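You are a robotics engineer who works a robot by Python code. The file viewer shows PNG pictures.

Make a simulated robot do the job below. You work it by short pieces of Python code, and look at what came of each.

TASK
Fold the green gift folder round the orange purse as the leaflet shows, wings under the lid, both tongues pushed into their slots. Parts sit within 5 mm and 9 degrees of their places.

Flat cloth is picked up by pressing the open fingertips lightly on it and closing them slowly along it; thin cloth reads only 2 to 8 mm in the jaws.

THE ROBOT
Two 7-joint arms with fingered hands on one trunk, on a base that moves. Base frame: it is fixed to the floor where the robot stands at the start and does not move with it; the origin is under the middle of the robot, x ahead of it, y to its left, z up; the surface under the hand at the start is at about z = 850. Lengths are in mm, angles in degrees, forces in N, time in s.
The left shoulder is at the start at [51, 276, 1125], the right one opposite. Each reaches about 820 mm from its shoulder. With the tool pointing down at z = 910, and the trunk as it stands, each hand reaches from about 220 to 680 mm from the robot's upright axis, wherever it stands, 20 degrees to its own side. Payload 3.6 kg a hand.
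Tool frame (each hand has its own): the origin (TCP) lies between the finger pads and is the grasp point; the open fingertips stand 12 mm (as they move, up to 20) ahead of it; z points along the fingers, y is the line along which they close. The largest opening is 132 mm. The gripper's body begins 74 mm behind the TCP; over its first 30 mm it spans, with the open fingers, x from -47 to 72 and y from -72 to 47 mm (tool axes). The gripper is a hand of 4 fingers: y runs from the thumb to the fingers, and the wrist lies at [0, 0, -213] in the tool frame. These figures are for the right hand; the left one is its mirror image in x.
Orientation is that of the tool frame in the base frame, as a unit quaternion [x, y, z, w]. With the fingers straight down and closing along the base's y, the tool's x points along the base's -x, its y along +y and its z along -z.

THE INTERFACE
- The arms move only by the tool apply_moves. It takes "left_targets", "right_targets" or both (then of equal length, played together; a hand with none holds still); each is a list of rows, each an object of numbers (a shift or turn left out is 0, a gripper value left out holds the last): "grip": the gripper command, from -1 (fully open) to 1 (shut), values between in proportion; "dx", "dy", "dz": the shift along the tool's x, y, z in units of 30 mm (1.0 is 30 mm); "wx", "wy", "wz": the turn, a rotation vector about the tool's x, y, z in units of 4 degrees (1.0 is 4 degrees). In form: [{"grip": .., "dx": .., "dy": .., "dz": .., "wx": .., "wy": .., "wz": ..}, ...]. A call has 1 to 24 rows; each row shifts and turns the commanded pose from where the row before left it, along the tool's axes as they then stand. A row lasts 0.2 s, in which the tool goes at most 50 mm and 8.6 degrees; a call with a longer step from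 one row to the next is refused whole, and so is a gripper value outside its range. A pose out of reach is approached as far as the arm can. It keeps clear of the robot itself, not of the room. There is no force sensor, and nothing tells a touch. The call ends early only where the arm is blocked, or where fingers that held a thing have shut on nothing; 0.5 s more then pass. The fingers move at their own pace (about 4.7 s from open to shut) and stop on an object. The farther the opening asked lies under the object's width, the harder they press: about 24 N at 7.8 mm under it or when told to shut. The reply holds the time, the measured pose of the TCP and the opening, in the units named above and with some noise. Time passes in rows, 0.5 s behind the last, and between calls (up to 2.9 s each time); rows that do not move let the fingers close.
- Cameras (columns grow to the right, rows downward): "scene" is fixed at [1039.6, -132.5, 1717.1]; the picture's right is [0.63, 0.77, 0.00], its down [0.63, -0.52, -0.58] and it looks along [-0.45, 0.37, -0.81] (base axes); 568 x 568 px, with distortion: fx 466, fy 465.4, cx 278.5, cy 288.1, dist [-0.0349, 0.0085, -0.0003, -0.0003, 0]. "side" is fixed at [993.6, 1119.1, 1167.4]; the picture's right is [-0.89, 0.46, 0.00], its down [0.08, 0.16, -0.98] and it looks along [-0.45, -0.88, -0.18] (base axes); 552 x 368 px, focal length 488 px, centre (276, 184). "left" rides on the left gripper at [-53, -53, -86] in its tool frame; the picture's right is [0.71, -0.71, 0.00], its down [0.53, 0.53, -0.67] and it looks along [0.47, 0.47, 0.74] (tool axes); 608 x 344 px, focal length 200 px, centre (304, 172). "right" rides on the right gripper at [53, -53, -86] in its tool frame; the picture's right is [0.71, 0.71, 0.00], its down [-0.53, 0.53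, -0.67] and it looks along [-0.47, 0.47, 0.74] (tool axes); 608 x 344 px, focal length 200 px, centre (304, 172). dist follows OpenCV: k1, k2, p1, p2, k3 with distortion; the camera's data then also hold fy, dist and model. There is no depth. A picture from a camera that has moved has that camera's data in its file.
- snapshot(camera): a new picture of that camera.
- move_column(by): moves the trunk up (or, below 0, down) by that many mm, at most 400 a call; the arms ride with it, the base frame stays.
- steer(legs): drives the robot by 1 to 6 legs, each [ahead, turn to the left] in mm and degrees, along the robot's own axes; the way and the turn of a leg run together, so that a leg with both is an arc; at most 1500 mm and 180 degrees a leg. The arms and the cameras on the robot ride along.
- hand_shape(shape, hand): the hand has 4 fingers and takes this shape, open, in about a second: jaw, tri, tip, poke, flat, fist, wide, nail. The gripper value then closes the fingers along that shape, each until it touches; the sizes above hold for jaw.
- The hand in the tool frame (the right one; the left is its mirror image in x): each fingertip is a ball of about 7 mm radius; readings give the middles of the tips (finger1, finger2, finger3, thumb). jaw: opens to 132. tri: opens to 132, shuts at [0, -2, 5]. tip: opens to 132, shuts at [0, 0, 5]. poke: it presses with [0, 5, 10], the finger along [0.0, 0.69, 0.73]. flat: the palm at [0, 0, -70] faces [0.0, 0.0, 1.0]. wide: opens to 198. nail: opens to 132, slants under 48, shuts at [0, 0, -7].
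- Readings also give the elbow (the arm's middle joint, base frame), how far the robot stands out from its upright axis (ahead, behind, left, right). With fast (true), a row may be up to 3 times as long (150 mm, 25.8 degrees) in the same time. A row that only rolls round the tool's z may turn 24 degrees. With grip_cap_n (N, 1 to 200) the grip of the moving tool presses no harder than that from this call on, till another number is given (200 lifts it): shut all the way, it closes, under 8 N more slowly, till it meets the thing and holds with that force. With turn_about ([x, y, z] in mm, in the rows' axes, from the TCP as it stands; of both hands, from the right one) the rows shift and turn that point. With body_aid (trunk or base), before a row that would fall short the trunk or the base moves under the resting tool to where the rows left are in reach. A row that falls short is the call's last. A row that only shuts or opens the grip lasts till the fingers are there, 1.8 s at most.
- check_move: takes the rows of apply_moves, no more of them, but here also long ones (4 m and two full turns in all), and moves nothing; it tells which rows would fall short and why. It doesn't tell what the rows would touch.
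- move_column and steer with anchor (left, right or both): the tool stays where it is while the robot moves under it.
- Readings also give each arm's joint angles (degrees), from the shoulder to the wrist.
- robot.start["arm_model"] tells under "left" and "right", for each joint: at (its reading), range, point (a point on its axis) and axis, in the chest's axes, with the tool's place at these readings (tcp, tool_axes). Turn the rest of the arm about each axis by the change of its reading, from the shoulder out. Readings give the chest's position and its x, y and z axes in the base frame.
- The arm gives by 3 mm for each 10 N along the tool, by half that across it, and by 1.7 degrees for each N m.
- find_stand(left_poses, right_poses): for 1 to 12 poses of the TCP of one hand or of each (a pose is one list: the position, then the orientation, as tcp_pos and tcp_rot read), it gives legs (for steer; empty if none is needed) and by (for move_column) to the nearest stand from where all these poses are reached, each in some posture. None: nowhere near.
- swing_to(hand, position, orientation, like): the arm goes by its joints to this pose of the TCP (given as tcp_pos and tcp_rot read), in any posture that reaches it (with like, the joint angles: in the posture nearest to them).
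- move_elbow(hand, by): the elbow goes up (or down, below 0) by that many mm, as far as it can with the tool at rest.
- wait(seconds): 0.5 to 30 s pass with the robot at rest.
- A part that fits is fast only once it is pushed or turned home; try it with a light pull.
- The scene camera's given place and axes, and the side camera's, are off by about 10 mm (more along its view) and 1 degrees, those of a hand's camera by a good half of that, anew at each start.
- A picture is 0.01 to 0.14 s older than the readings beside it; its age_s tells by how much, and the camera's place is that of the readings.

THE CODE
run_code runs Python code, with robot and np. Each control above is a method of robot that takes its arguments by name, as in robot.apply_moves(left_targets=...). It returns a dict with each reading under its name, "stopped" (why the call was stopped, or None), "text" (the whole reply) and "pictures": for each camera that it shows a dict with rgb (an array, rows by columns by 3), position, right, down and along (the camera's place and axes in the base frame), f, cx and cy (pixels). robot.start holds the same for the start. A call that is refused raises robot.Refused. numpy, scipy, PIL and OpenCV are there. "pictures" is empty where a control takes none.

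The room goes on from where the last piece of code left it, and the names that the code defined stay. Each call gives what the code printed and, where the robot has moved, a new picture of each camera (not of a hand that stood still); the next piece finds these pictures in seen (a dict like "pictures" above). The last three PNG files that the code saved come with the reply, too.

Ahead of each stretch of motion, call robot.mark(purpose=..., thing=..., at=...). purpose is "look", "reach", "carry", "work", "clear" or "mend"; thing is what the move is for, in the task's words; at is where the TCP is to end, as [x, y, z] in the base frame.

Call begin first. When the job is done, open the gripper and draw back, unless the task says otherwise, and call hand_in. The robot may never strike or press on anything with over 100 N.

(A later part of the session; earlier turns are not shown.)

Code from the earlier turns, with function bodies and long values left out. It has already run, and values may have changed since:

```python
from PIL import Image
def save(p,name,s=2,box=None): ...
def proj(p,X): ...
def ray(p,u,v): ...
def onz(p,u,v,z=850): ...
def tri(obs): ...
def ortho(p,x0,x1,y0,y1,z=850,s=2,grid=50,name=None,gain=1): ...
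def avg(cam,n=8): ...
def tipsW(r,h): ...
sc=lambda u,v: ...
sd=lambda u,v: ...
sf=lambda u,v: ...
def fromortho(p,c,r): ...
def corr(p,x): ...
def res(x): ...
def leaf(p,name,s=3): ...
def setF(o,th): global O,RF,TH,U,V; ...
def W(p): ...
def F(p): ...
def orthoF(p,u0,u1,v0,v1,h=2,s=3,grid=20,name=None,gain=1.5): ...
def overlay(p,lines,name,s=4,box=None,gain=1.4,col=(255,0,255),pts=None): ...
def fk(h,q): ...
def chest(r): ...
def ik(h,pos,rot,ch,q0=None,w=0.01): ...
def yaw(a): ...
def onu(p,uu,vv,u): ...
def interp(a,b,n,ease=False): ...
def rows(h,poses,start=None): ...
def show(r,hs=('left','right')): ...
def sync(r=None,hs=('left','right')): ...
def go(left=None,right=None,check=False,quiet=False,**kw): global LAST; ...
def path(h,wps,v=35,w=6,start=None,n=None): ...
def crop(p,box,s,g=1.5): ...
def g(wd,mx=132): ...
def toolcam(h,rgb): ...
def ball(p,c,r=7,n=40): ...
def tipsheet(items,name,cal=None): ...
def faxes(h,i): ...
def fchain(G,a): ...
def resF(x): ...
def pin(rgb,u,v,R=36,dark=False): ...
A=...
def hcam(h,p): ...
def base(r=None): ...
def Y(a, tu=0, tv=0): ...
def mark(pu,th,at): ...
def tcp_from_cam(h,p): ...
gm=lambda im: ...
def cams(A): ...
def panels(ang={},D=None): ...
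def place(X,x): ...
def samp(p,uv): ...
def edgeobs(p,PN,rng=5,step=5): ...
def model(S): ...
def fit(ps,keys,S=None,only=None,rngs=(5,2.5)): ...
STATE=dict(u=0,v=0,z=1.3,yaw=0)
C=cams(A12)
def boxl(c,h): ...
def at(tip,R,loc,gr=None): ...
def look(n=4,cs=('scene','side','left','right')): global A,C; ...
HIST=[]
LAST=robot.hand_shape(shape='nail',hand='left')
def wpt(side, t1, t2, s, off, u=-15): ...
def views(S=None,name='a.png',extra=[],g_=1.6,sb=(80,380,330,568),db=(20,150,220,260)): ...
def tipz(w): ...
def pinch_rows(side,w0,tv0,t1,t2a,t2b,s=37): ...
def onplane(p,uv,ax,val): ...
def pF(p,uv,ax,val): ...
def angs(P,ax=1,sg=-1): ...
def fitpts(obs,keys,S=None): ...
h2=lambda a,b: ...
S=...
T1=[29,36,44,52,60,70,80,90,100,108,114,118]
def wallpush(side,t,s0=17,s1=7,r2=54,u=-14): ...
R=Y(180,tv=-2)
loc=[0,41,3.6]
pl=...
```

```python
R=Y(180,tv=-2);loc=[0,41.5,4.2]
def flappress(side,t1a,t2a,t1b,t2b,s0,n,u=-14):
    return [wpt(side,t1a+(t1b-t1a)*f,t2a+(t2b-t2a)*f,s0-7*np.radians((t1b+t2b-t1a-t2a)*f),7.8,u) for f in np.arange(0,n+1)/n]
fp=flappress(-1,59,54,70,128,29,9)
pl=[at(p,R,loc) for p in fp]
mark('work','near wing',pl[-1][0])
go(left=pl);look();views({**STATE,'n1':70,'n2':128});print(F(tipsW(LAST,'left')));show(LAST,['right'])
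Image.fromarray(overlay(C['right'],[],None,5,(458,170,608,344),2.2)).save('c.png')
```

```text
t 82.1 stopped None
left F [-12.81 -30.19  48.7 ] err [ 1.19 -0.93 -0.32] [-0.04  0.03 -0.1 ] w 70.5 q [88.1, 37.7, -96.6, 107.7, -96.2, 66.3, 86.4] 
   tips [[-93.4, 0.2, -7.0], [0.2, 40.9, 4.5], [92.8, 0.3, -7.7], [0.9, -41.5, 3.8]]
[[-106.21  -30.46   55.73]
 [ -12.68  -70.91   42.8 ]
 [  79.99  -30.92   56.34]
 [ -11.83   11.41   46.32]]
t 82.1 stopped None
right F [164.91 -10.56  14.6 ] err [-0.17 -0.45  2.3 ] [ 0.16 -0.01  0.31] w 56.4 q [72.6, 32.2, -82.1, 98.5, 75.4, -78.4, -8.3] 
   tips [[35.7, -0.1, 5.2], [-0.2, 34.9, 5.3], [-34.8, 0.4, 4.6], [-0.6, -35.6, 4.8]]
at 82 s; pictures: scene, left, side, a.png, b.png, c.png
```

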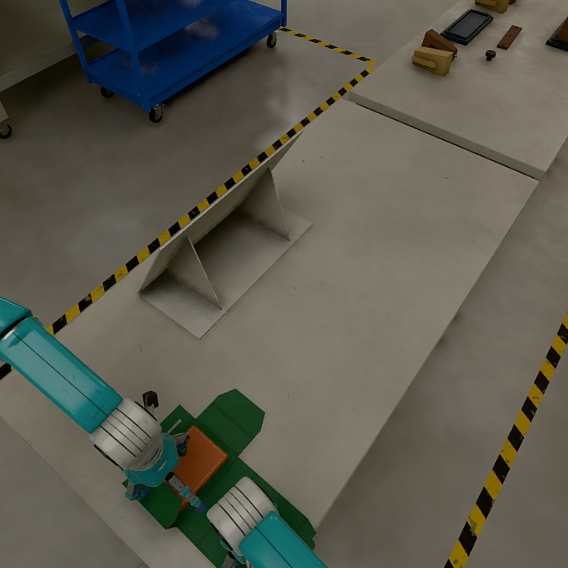

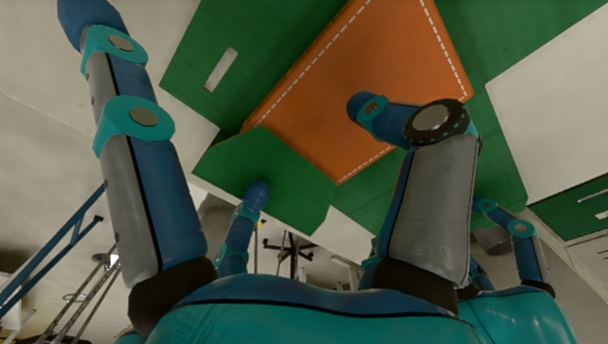

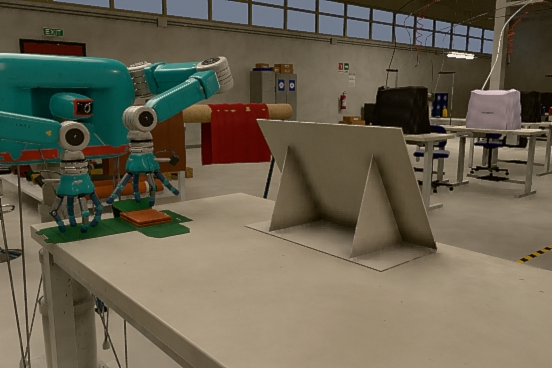

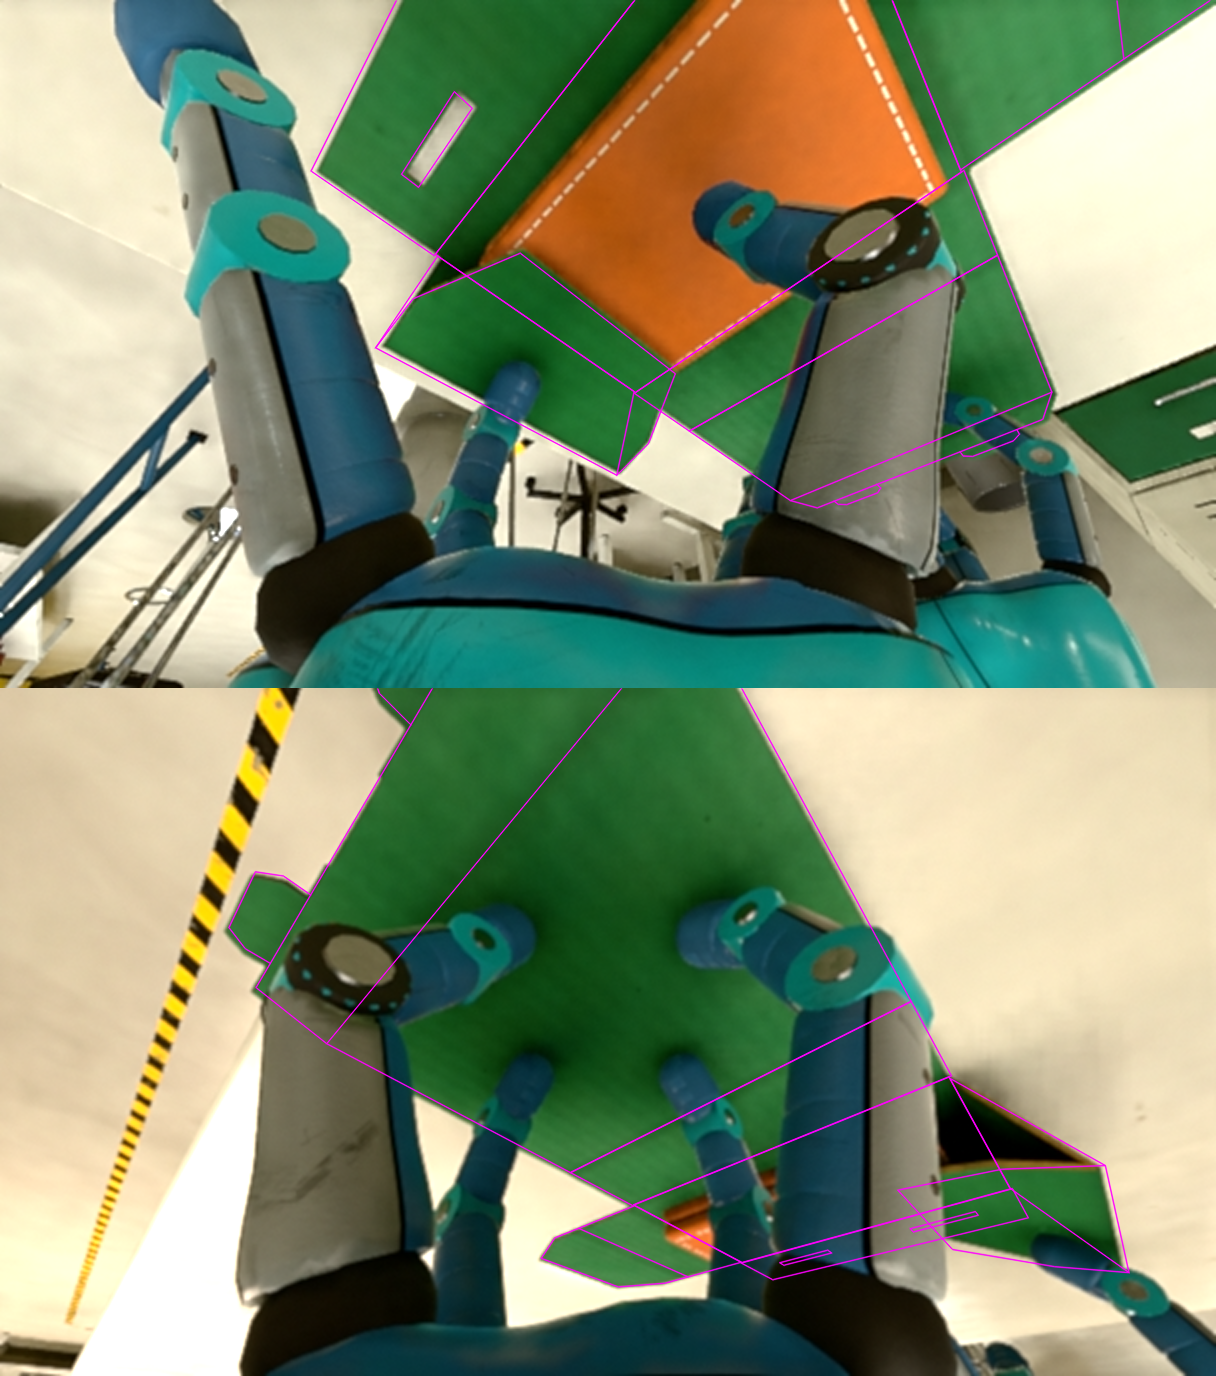

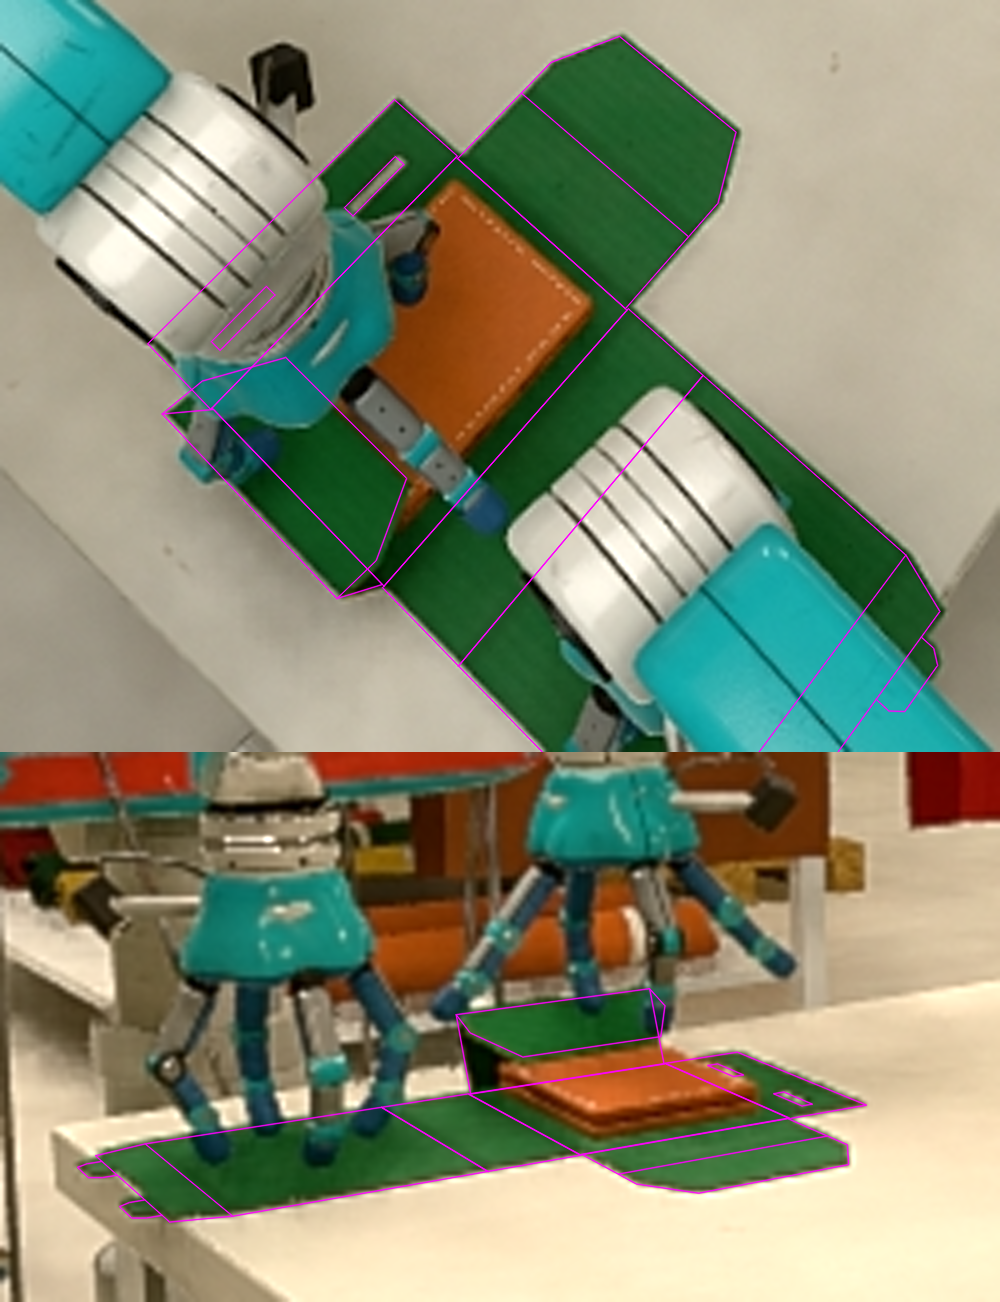

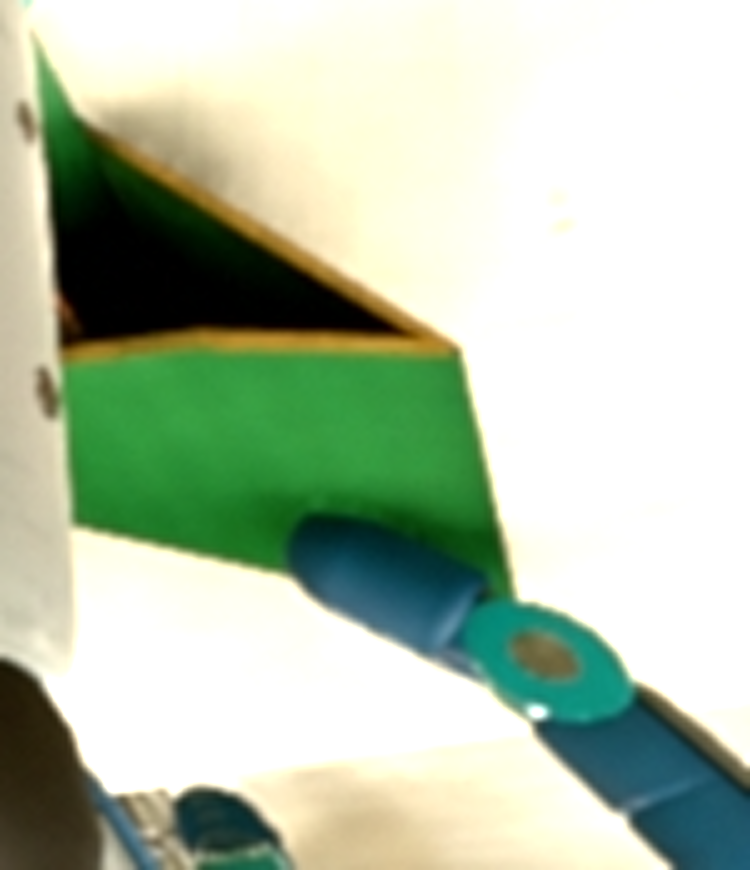

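```python
Cp=cams(HIST[-2][0])
for z in(16,18): 
    q=np.array([pF(Cp['left'],h2(*a),2,z) for a in[(557,183),(697,313),(991,96)]]);print(z,(q[0]+q[2])/2,np.linalg.norm(np.diff(q,axis=0),axis=1))
fit([Cp['left']],['u','v','z','yaw'],only=['f1','f2','fr','b','l','p'])
def wallarc(side,t0,t1,n,u=-14): return [wpt(side,t,0,-3-7*np.radians(t-t0),7.8,u) for t in np.linspace(t0,t1,n+1)]
wa=wallarc(-1,59,128,8)
pts=[fp[7],fp[5],fp[3],wpt(-1,59,62,25,10,-14),wpt(-1,58,62,12,12,-14),wpt(-1,58,62,.1,12,-14),wpt(-1,58,0,-.1,12,-14)]+wa
pl=[at(p,R,loc) for p in pts]
mark('work','near wing',pl[-1][0])
go(left=pl);look();views({**STATE,'n1':128,'n2':63.5});print(F(tipsW(LAST,'left')))
```

```text
16 [ 0.08  1.88 16.  ] [ 81.47 116.61]
18 [-0.81  1.68 18.  ] [ 80.34 114.99]
{'u': -0.34, 'v': -0.03, 'z': 1.92, 'yaw': -0.32} [73] med 0.11
t 85.8 stopped None
left F [-14.04 -22.06  36.3 ] err [-0.04 -0.67 -0.33] [ 0.19 -0.    0.01] w 69.9 q [87.4, 36.7, -97.4, 105.0, -96.4, 65.3, 84.8] 
   tips [[-93.4, 0.2, -7.0], [-0.4, 43.1, 3.9], [92.8, 0.3, -7.7], [0.9, -41.5, 3.8]]
[[-107.44  -22.54   43.29]
 [ -14.43  -64.97   30.76]
 [  78.76  -22.63   43.98]
 [ -13.14   19.56   34.09]]
at 86 s; pictures: scene, left, side, a.png, b.png
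```

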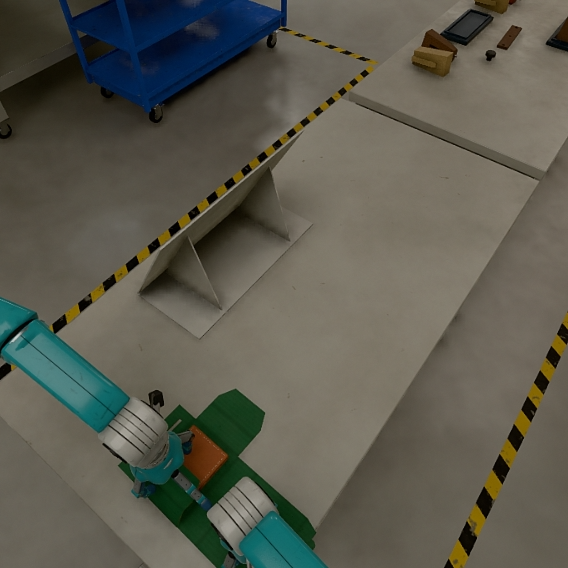

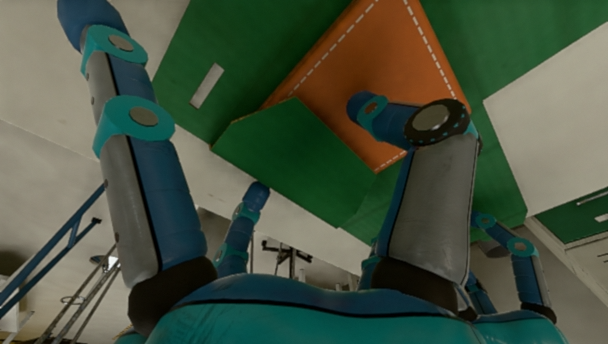

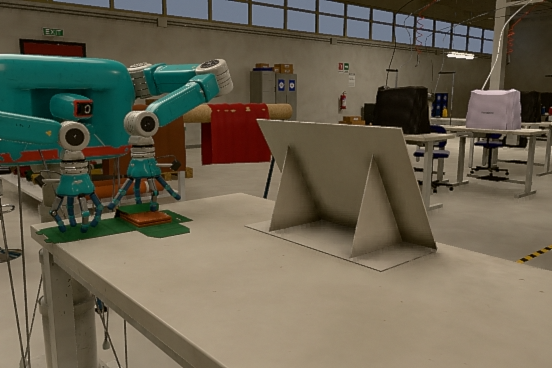

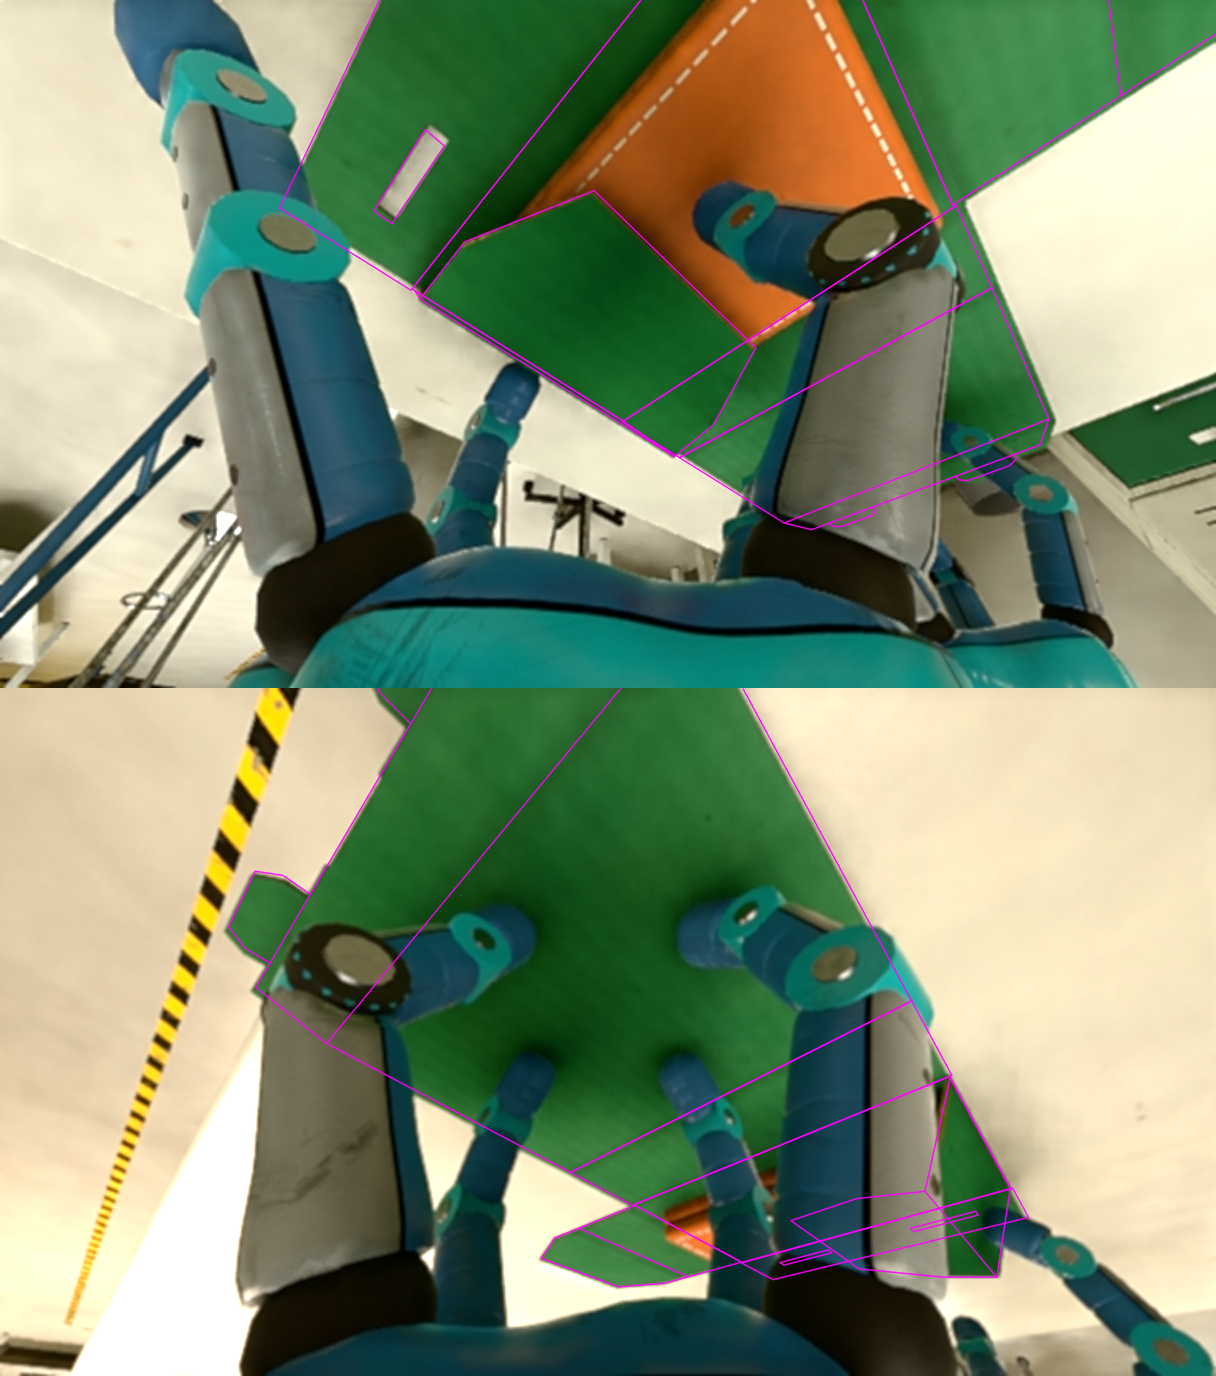

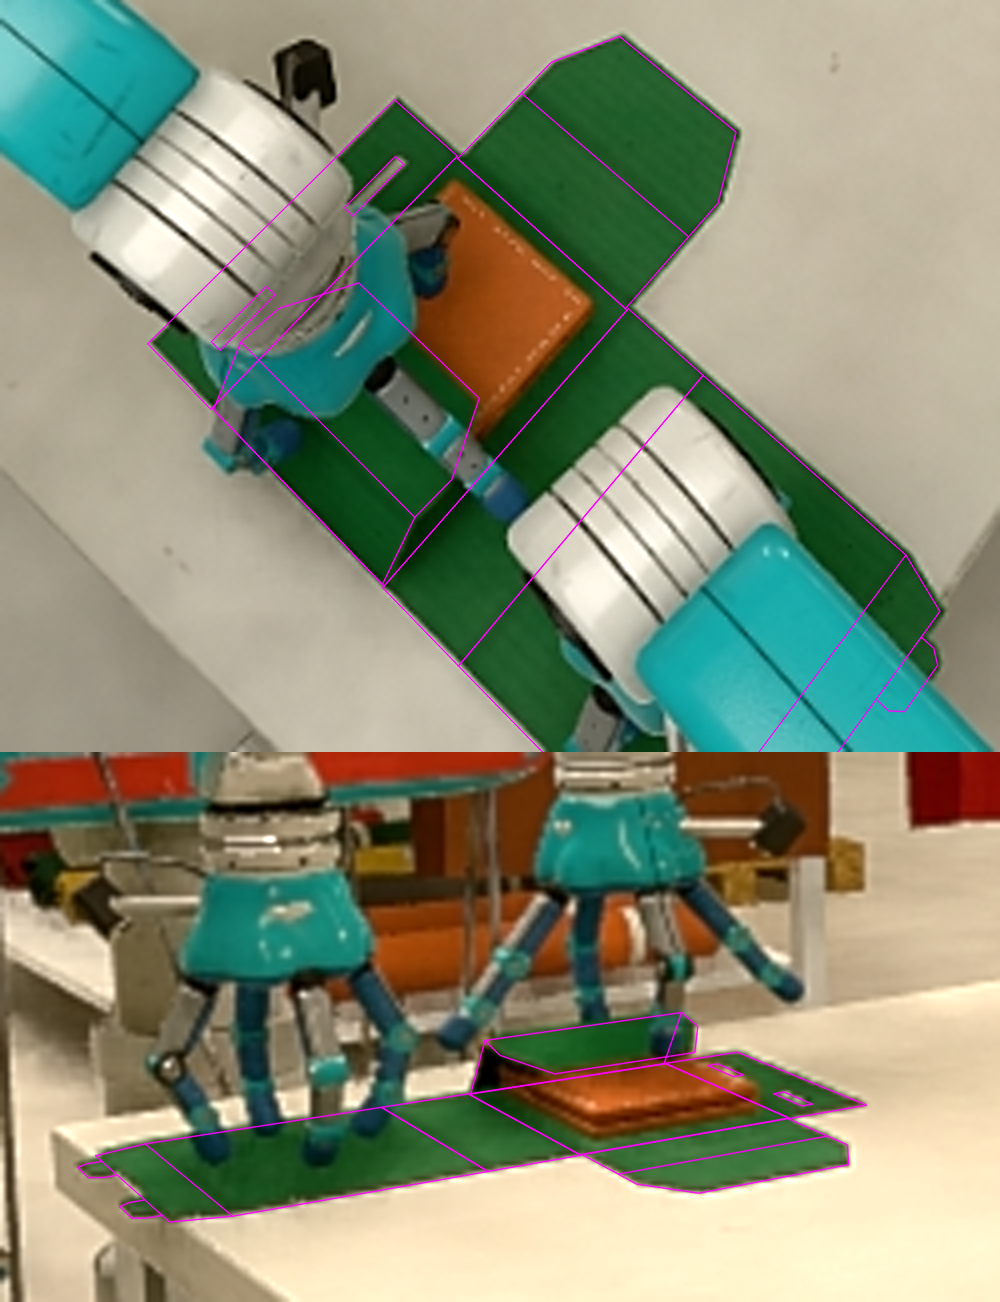

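```python
STATE.update(n1=64,n2=63.5)
mark('clear','near wing',at([-14,-100,100],R,loc)[0])
pl=[at(p,R,loc) for p in[wa[7],wa[5],wa[3],wa[1],[-14,-105,42],[-14,-102,68],[-14,-90,96]]]
go(left=pl,quiet=True)
R2=Y(180,tv=3);loc2=[0,-30,-6.7]
pl=[(p,q,g(46)) for p,q in path('left',[(W([-14,10,98]),Y(180)),(W([-14,110,60]),R2),at([-10,183,13],R2,loc2)],n=12)]
mark('reach','far wing',at([-10,183,6.5],R2,loc2)[0])
r=go(left=pl+[at([-10,183,6],R2,loc2)],check=True)
if 'every row' in r['text']:
    go(left=pl);look();views(STATE);print(F(tipsW(LAST,'left')),F(tcp_from_cam('left',A['left'])[0]));fit([C['left']],['u','v','z','yaw'],only=['f1','f2','fr','b','l','p'])
```

```text
every row is in reach
left fingertips at the last pose, as now bent (base frame): [[620.0, -1.0, 858.0], [720.0, -23.0, 849.0], [802.0, 38.0, 858.0], [703.0, 58.0, 845.0]]
t 90.9 stopped None
left F [-10.79 153.64   8.1 ] err [-0.79  0.95  0.22] [-0.11 -0.02 -0.22] w 47.2 q [81.9, 9.3, -90.3, 29.3, -79.2, 75.2, 32.1] 
   tips [[-92.2, 0.1, -5.6], [-0.6, 28.8, -6.7], [90.1, -0.2, -4.4], [0.3, -30.1, -6.0]]
[[-102.99  154.19   13.66]
 [ -11.5   125.25   16.35]
 [  79.31  153.73   12.52]
 [ -10.37  184.02   12.46]] [-10.41 152.14   8.29]
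{'u': 1.12, 'v': 0.5, 'z': 1.13, 'yaw': 0.01} [92] med 0.15
at 91 s; pictures: scene, left, side, a.png, b.png
```

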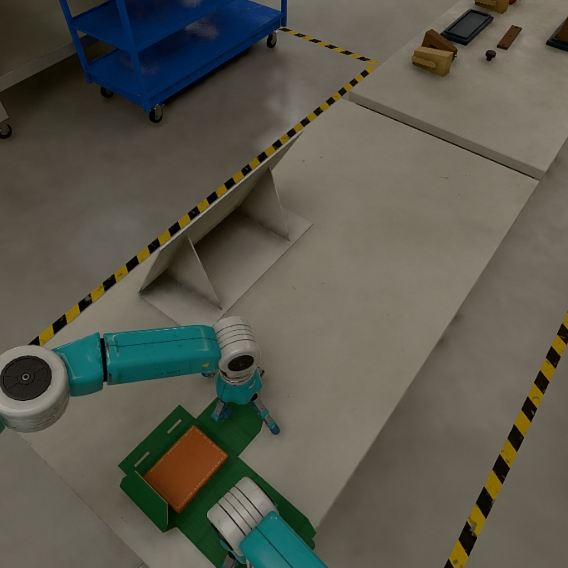

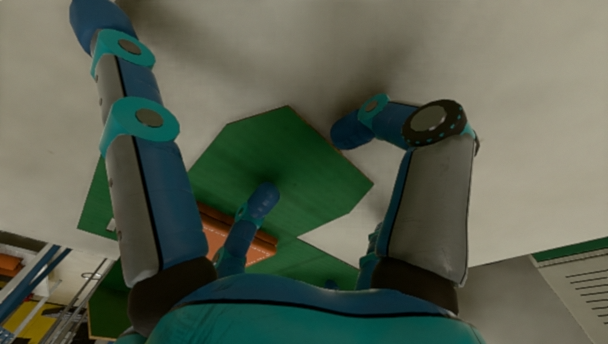

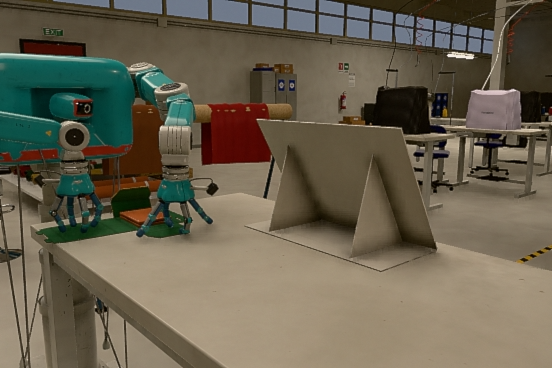

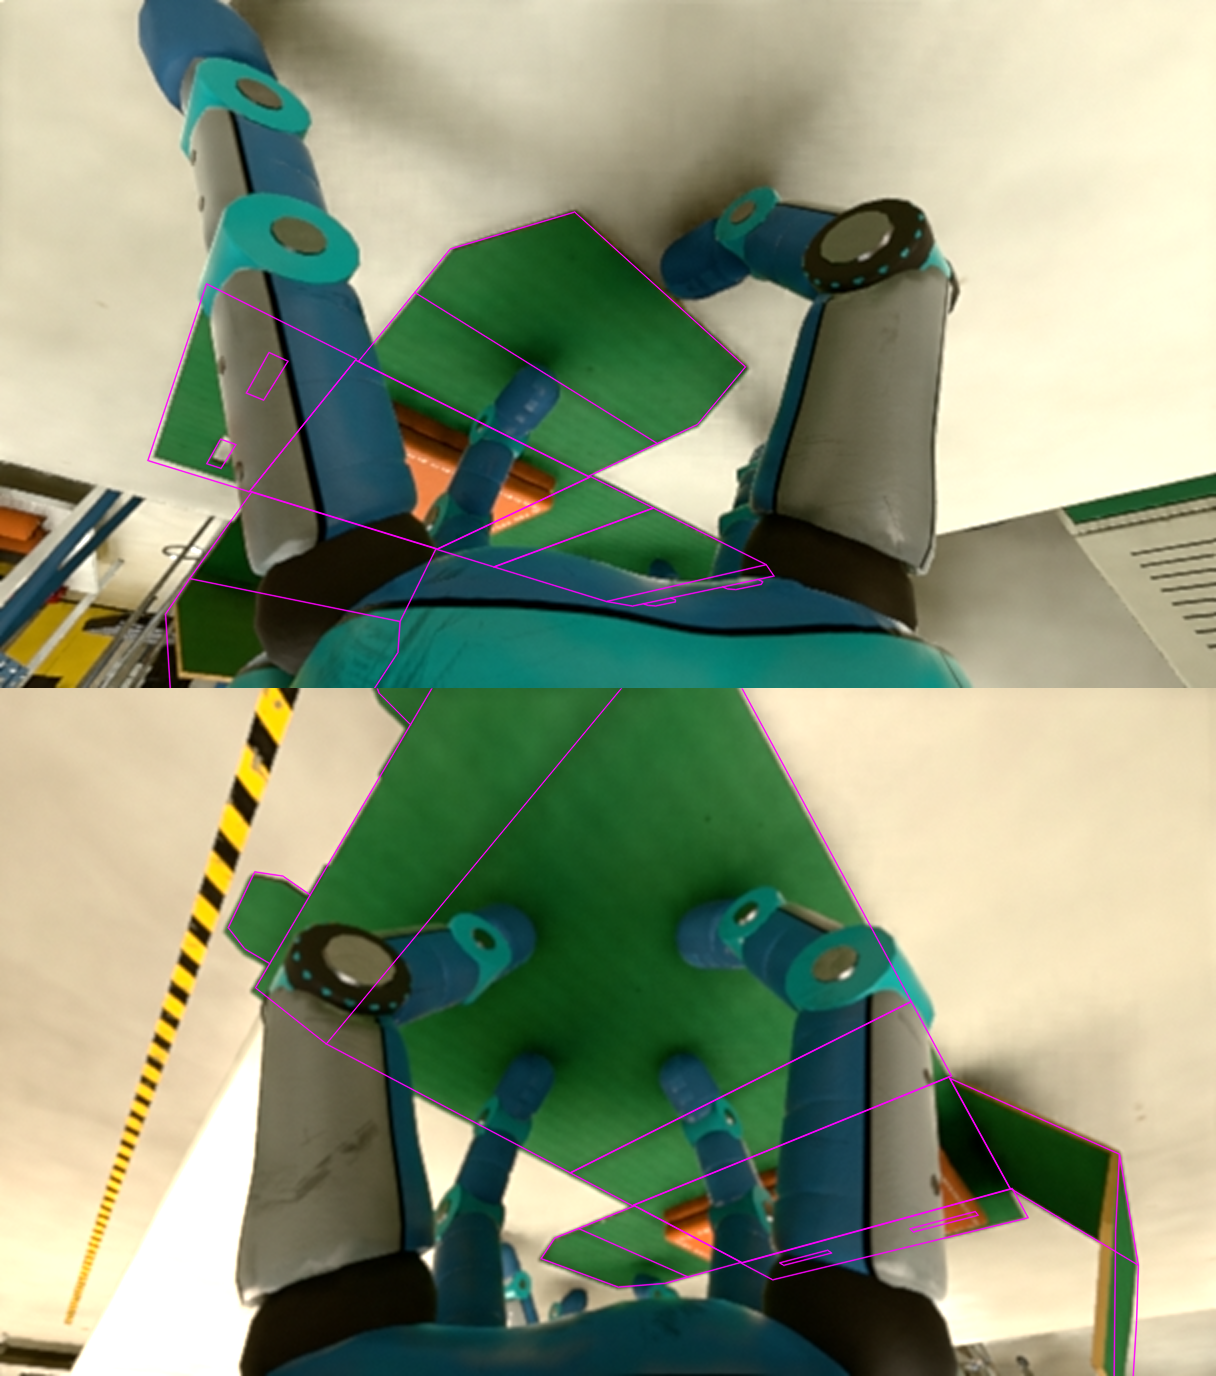

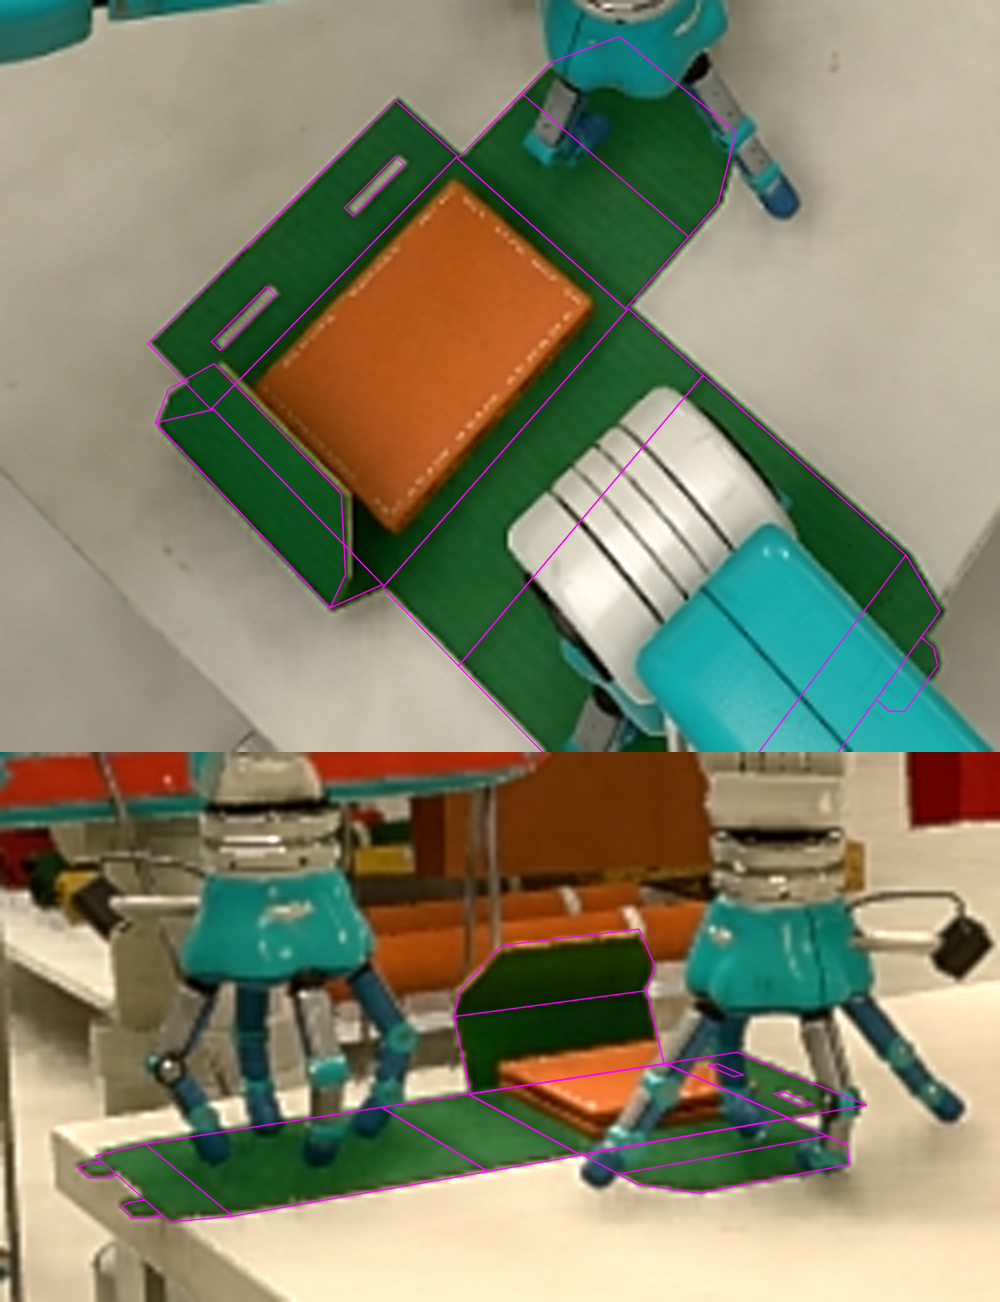

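```python
STATE.update(n1=64.5,n2=65.5)
R2=Y(180,tv=5);loc2=[0,-30,-6.4]
pl=[at([-10,182,z],R2,loc2) for z in(9.5,7,5.3)]
r=go(left=pl,check=True)
if 'every row' in r['text']:
    go(left=pl);look(cs=('left',));print(F(tipsW(LAST,'left')),F(tcp_from_cam('left',A['left'])[0]));fit([C['left']],['u','v','z','yaw'],only=['f1','f2','fr','b','l','p'])
    Image.fromarray(crop(A['left'],(180,70,420,260),5,1.8)).save('a.png')
```

```text
every row is in reach
left fingertips at the last pose, as now bent (base frame): [[621.0, -2.0, 857.0], [717.0, -11.0, 861.0], [799.0, 36.0, 855.0], [705.0, 46.0, 855.0]]
t 91.9 stopped None
left F [ -9.07 152.56   1.4 ] err [ 0.93  1.   -0.14] [ 0.19  0.27 -0.12] w 47.6 q [81.2, 0.0, -90.0, 10.2, -76.9, 78.5, 22.0] 
   tips [[-91.5, -0.7, -5.9], [-0.6, 28.8, -6.7], [92.6, -0.2, -5.6], [0.1, -30.6, -6.0]]
[[-100.54  153.93    7.66]
 [  -9.69  124.42   10.49]
 [  83.55  153.04    6.52]
 [  -8.9   183.55    4.81]] [-10.   151.97   3.31]
{'u': 0.58, 'v': 1.62, 'z': 1.61, 'yaw': 0.01} [91] med 0.17
at 92 s; pictures: scene, left, side, a.png
```

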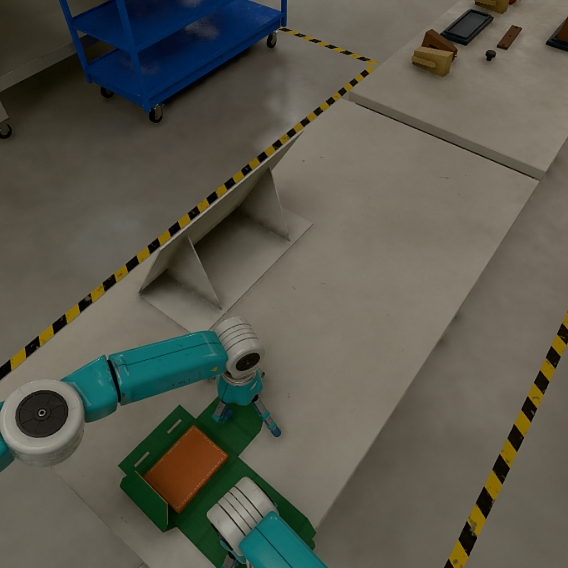

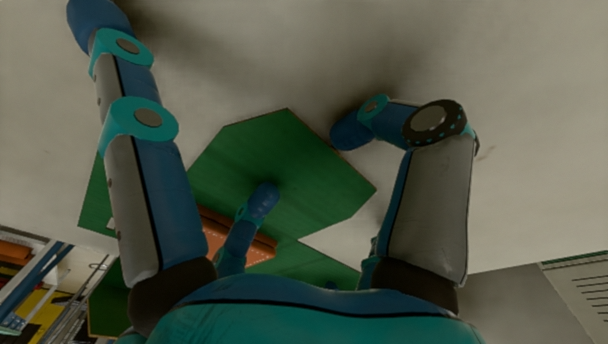

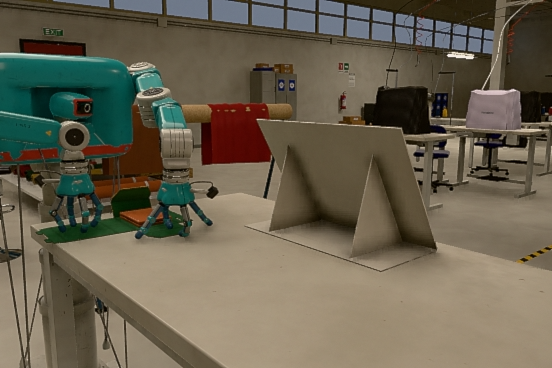

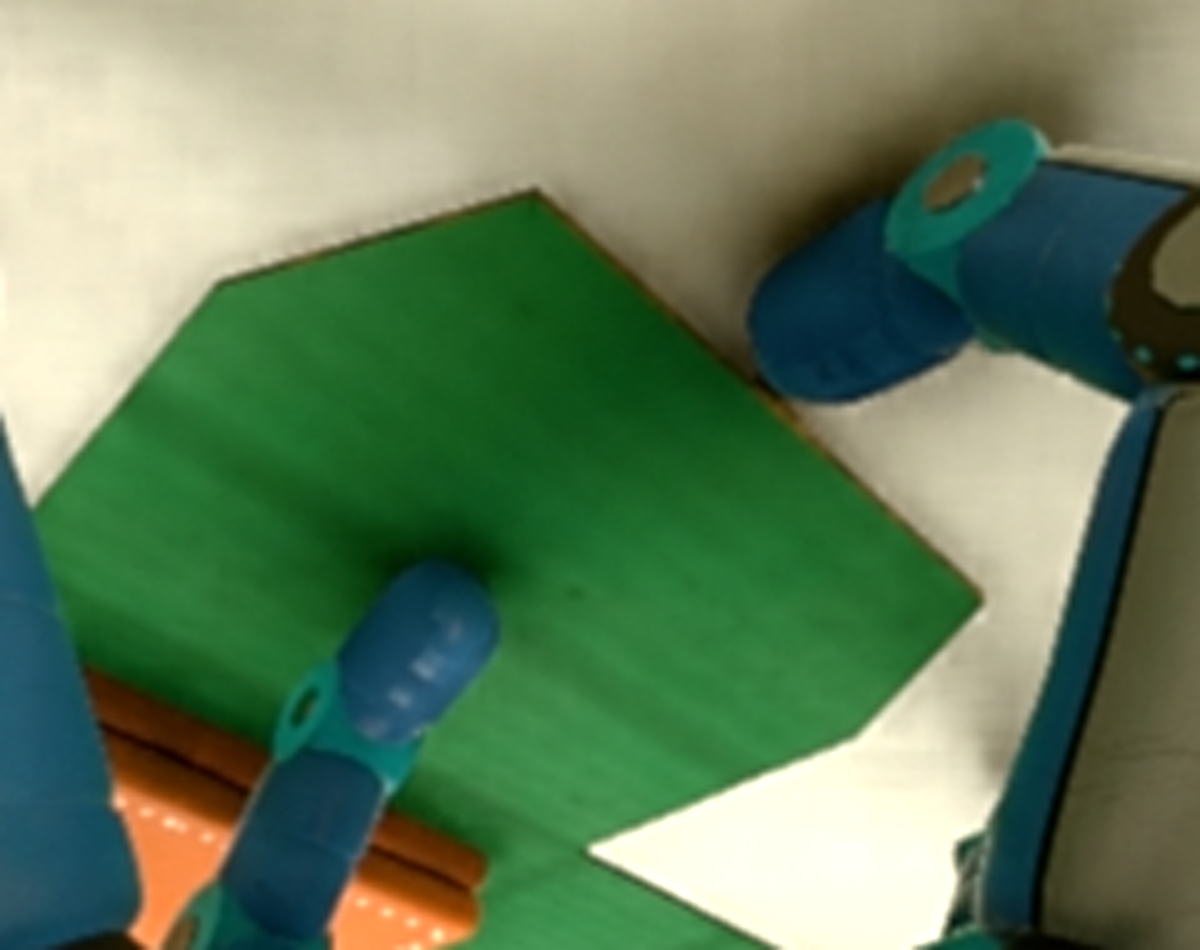

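```python
mark('work','far wing',at([-10,172,5.3],R2,loc2)[0])
go(left=[at([-10,v,5.0],R2,loc2) for v in(179,176,173)]);look(cs=('left','scene'));print(F(tipsW(LAST,'left')),F(tcp_from_cam('left',A['left'])[0]));fit([C['left']],['u','v','z','yaw','f1'],only=['f1','f2','fr','b','l','p']);fit([C['scene']],['u','v','yaw'],only=['f1','f2','fr','b','l','p'])
Image.fromarray(crop(A['left'],(180,70,420,260),5,1.8)).save('a.png')
```

```text
t 92.8 stopped None
left F [-10.42 144.36   2.8 ] err [-0.42  1.8   1.56] [ 0.18  0.16 -0.11] w 47.6 q [81.1, 9.5, -89.5, 30.7, -80.0, 76.3, 33.1] 
   tips [[-91.5, -0.7, -5.9], [-0.6, 28.8, -6.7], [92.6, -0.2, -5.6], [0.0, -30.8, -7.5]]
[[-101.9   145.73    8.87]
 [ -11.05  116.22   11.9 ]
 [  82.2   144.85    8.11]
 [ -10.34  175.68    7.68]] [ -9.53 142.6    1.92]
{'u': 0.53, 'v': 0.32, 'z': -0.74, 'yaw': -0.1, 'f1': 0.97} [92] med 0.23
{'u': 1.0, 'v': 0.41, 'yaw': -0.32} [117] med 0.17
at 93 s; pictures: scene, left, side, a.png
```

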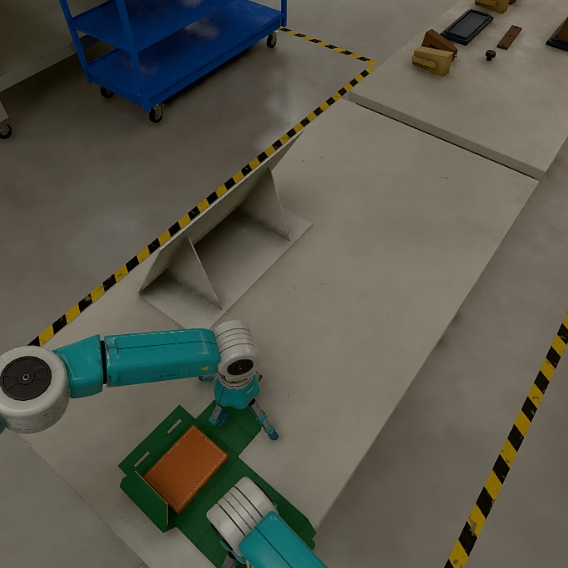

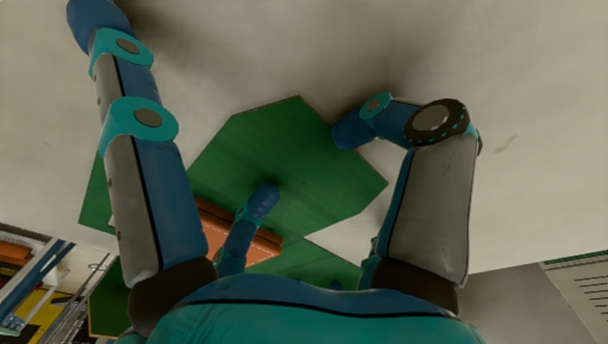

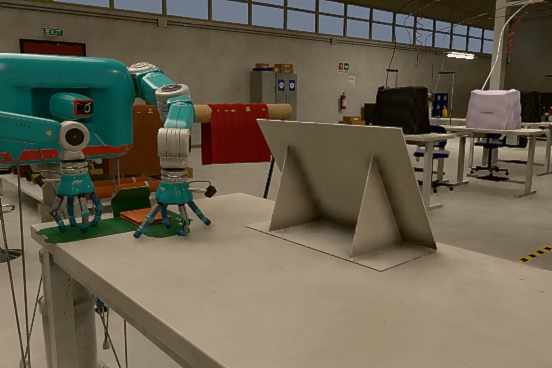

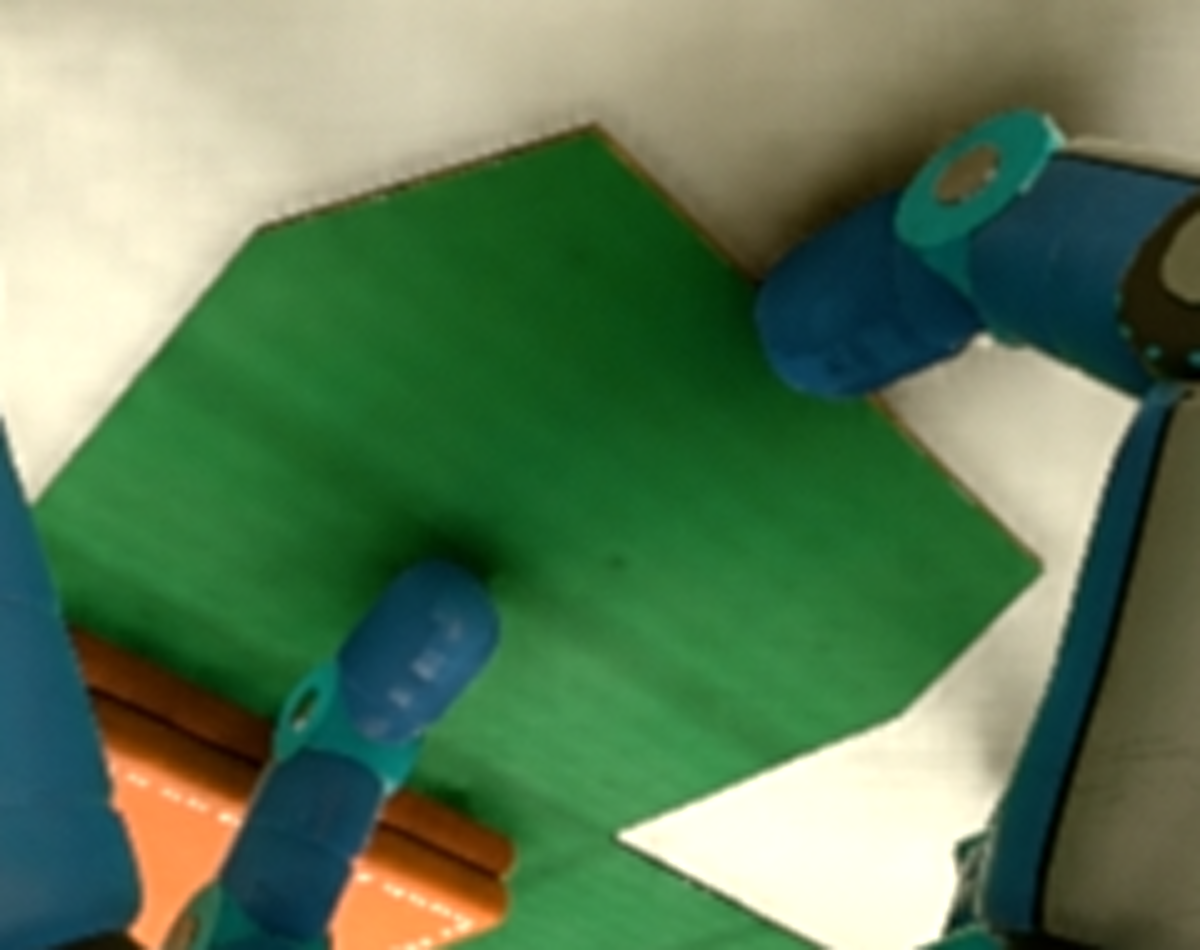

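```python
for k in(-3,-2,-1): fit([cams(HIST[k][0])['left']],['u','v','z','yaw','f1'],only=['f1','f2','fr','b','l','p'])
go(left=[at([-10,v,z],R2,loc2) for v,z in((172.5,7),(172.5,9.5),(172.3,12))]);look(cs=('left','scene'));print(F(tipsW(LAST,'left')),F(tcp_from_cam('left',A['left'])[0]));fit([C['left']],['u','v','z','yaw','f1'],only=['f1','f2','fr','b','l','p'])
Image.fromarray(crop(A['left'],(180,70,420,260),5,1.8)).save('a.png')
```

```text
{'u': 0.9, 'v': 0.47, 'z': 0.66, 'yaw': -0.05, 'f1': 0.78} [94] med 0.18
{'u': 0.33, 'v': 1.63, 'z': 1.12, 'yaw': -0.06, 'f1': 0.81} [94] med 0.15
{'u': 0.53, 'v': 0.32, 'z': -0.74, 'yaw': -0.1, 'f1': 0.97} [92] med 0.23
t 93.7 stopped None
left F [ -9.51 141.4    9.7 ] err [ 0.49 -0.45  1.46] [-0.04  0.3  -0.12] w 47.8 q [81.7, 10.6, -89.3, 32.6, -79.8, 76.8, 34.0] 
   tips [[-91.5, -0.7, -5.9], [-0.6, 28.8, -6.7], [92.6, -0.2, -5.6], [0.1, -29.8, -5.1]]
[[-100.98  142.8    15.99]
 [ -10.12  113.3    18.91]
 [  83.12  141.9    14.78]
 [  -9.34  171.53   12.16]] [ -8.49 141.16  10.11]
{'u': 1.93, 'v': -1.15, 'z': 1.64, 'yaw': 0.26, 'f1': 3.08} [71] med 0.11
at 94 s; pictures: scene, left, side, a.png
```

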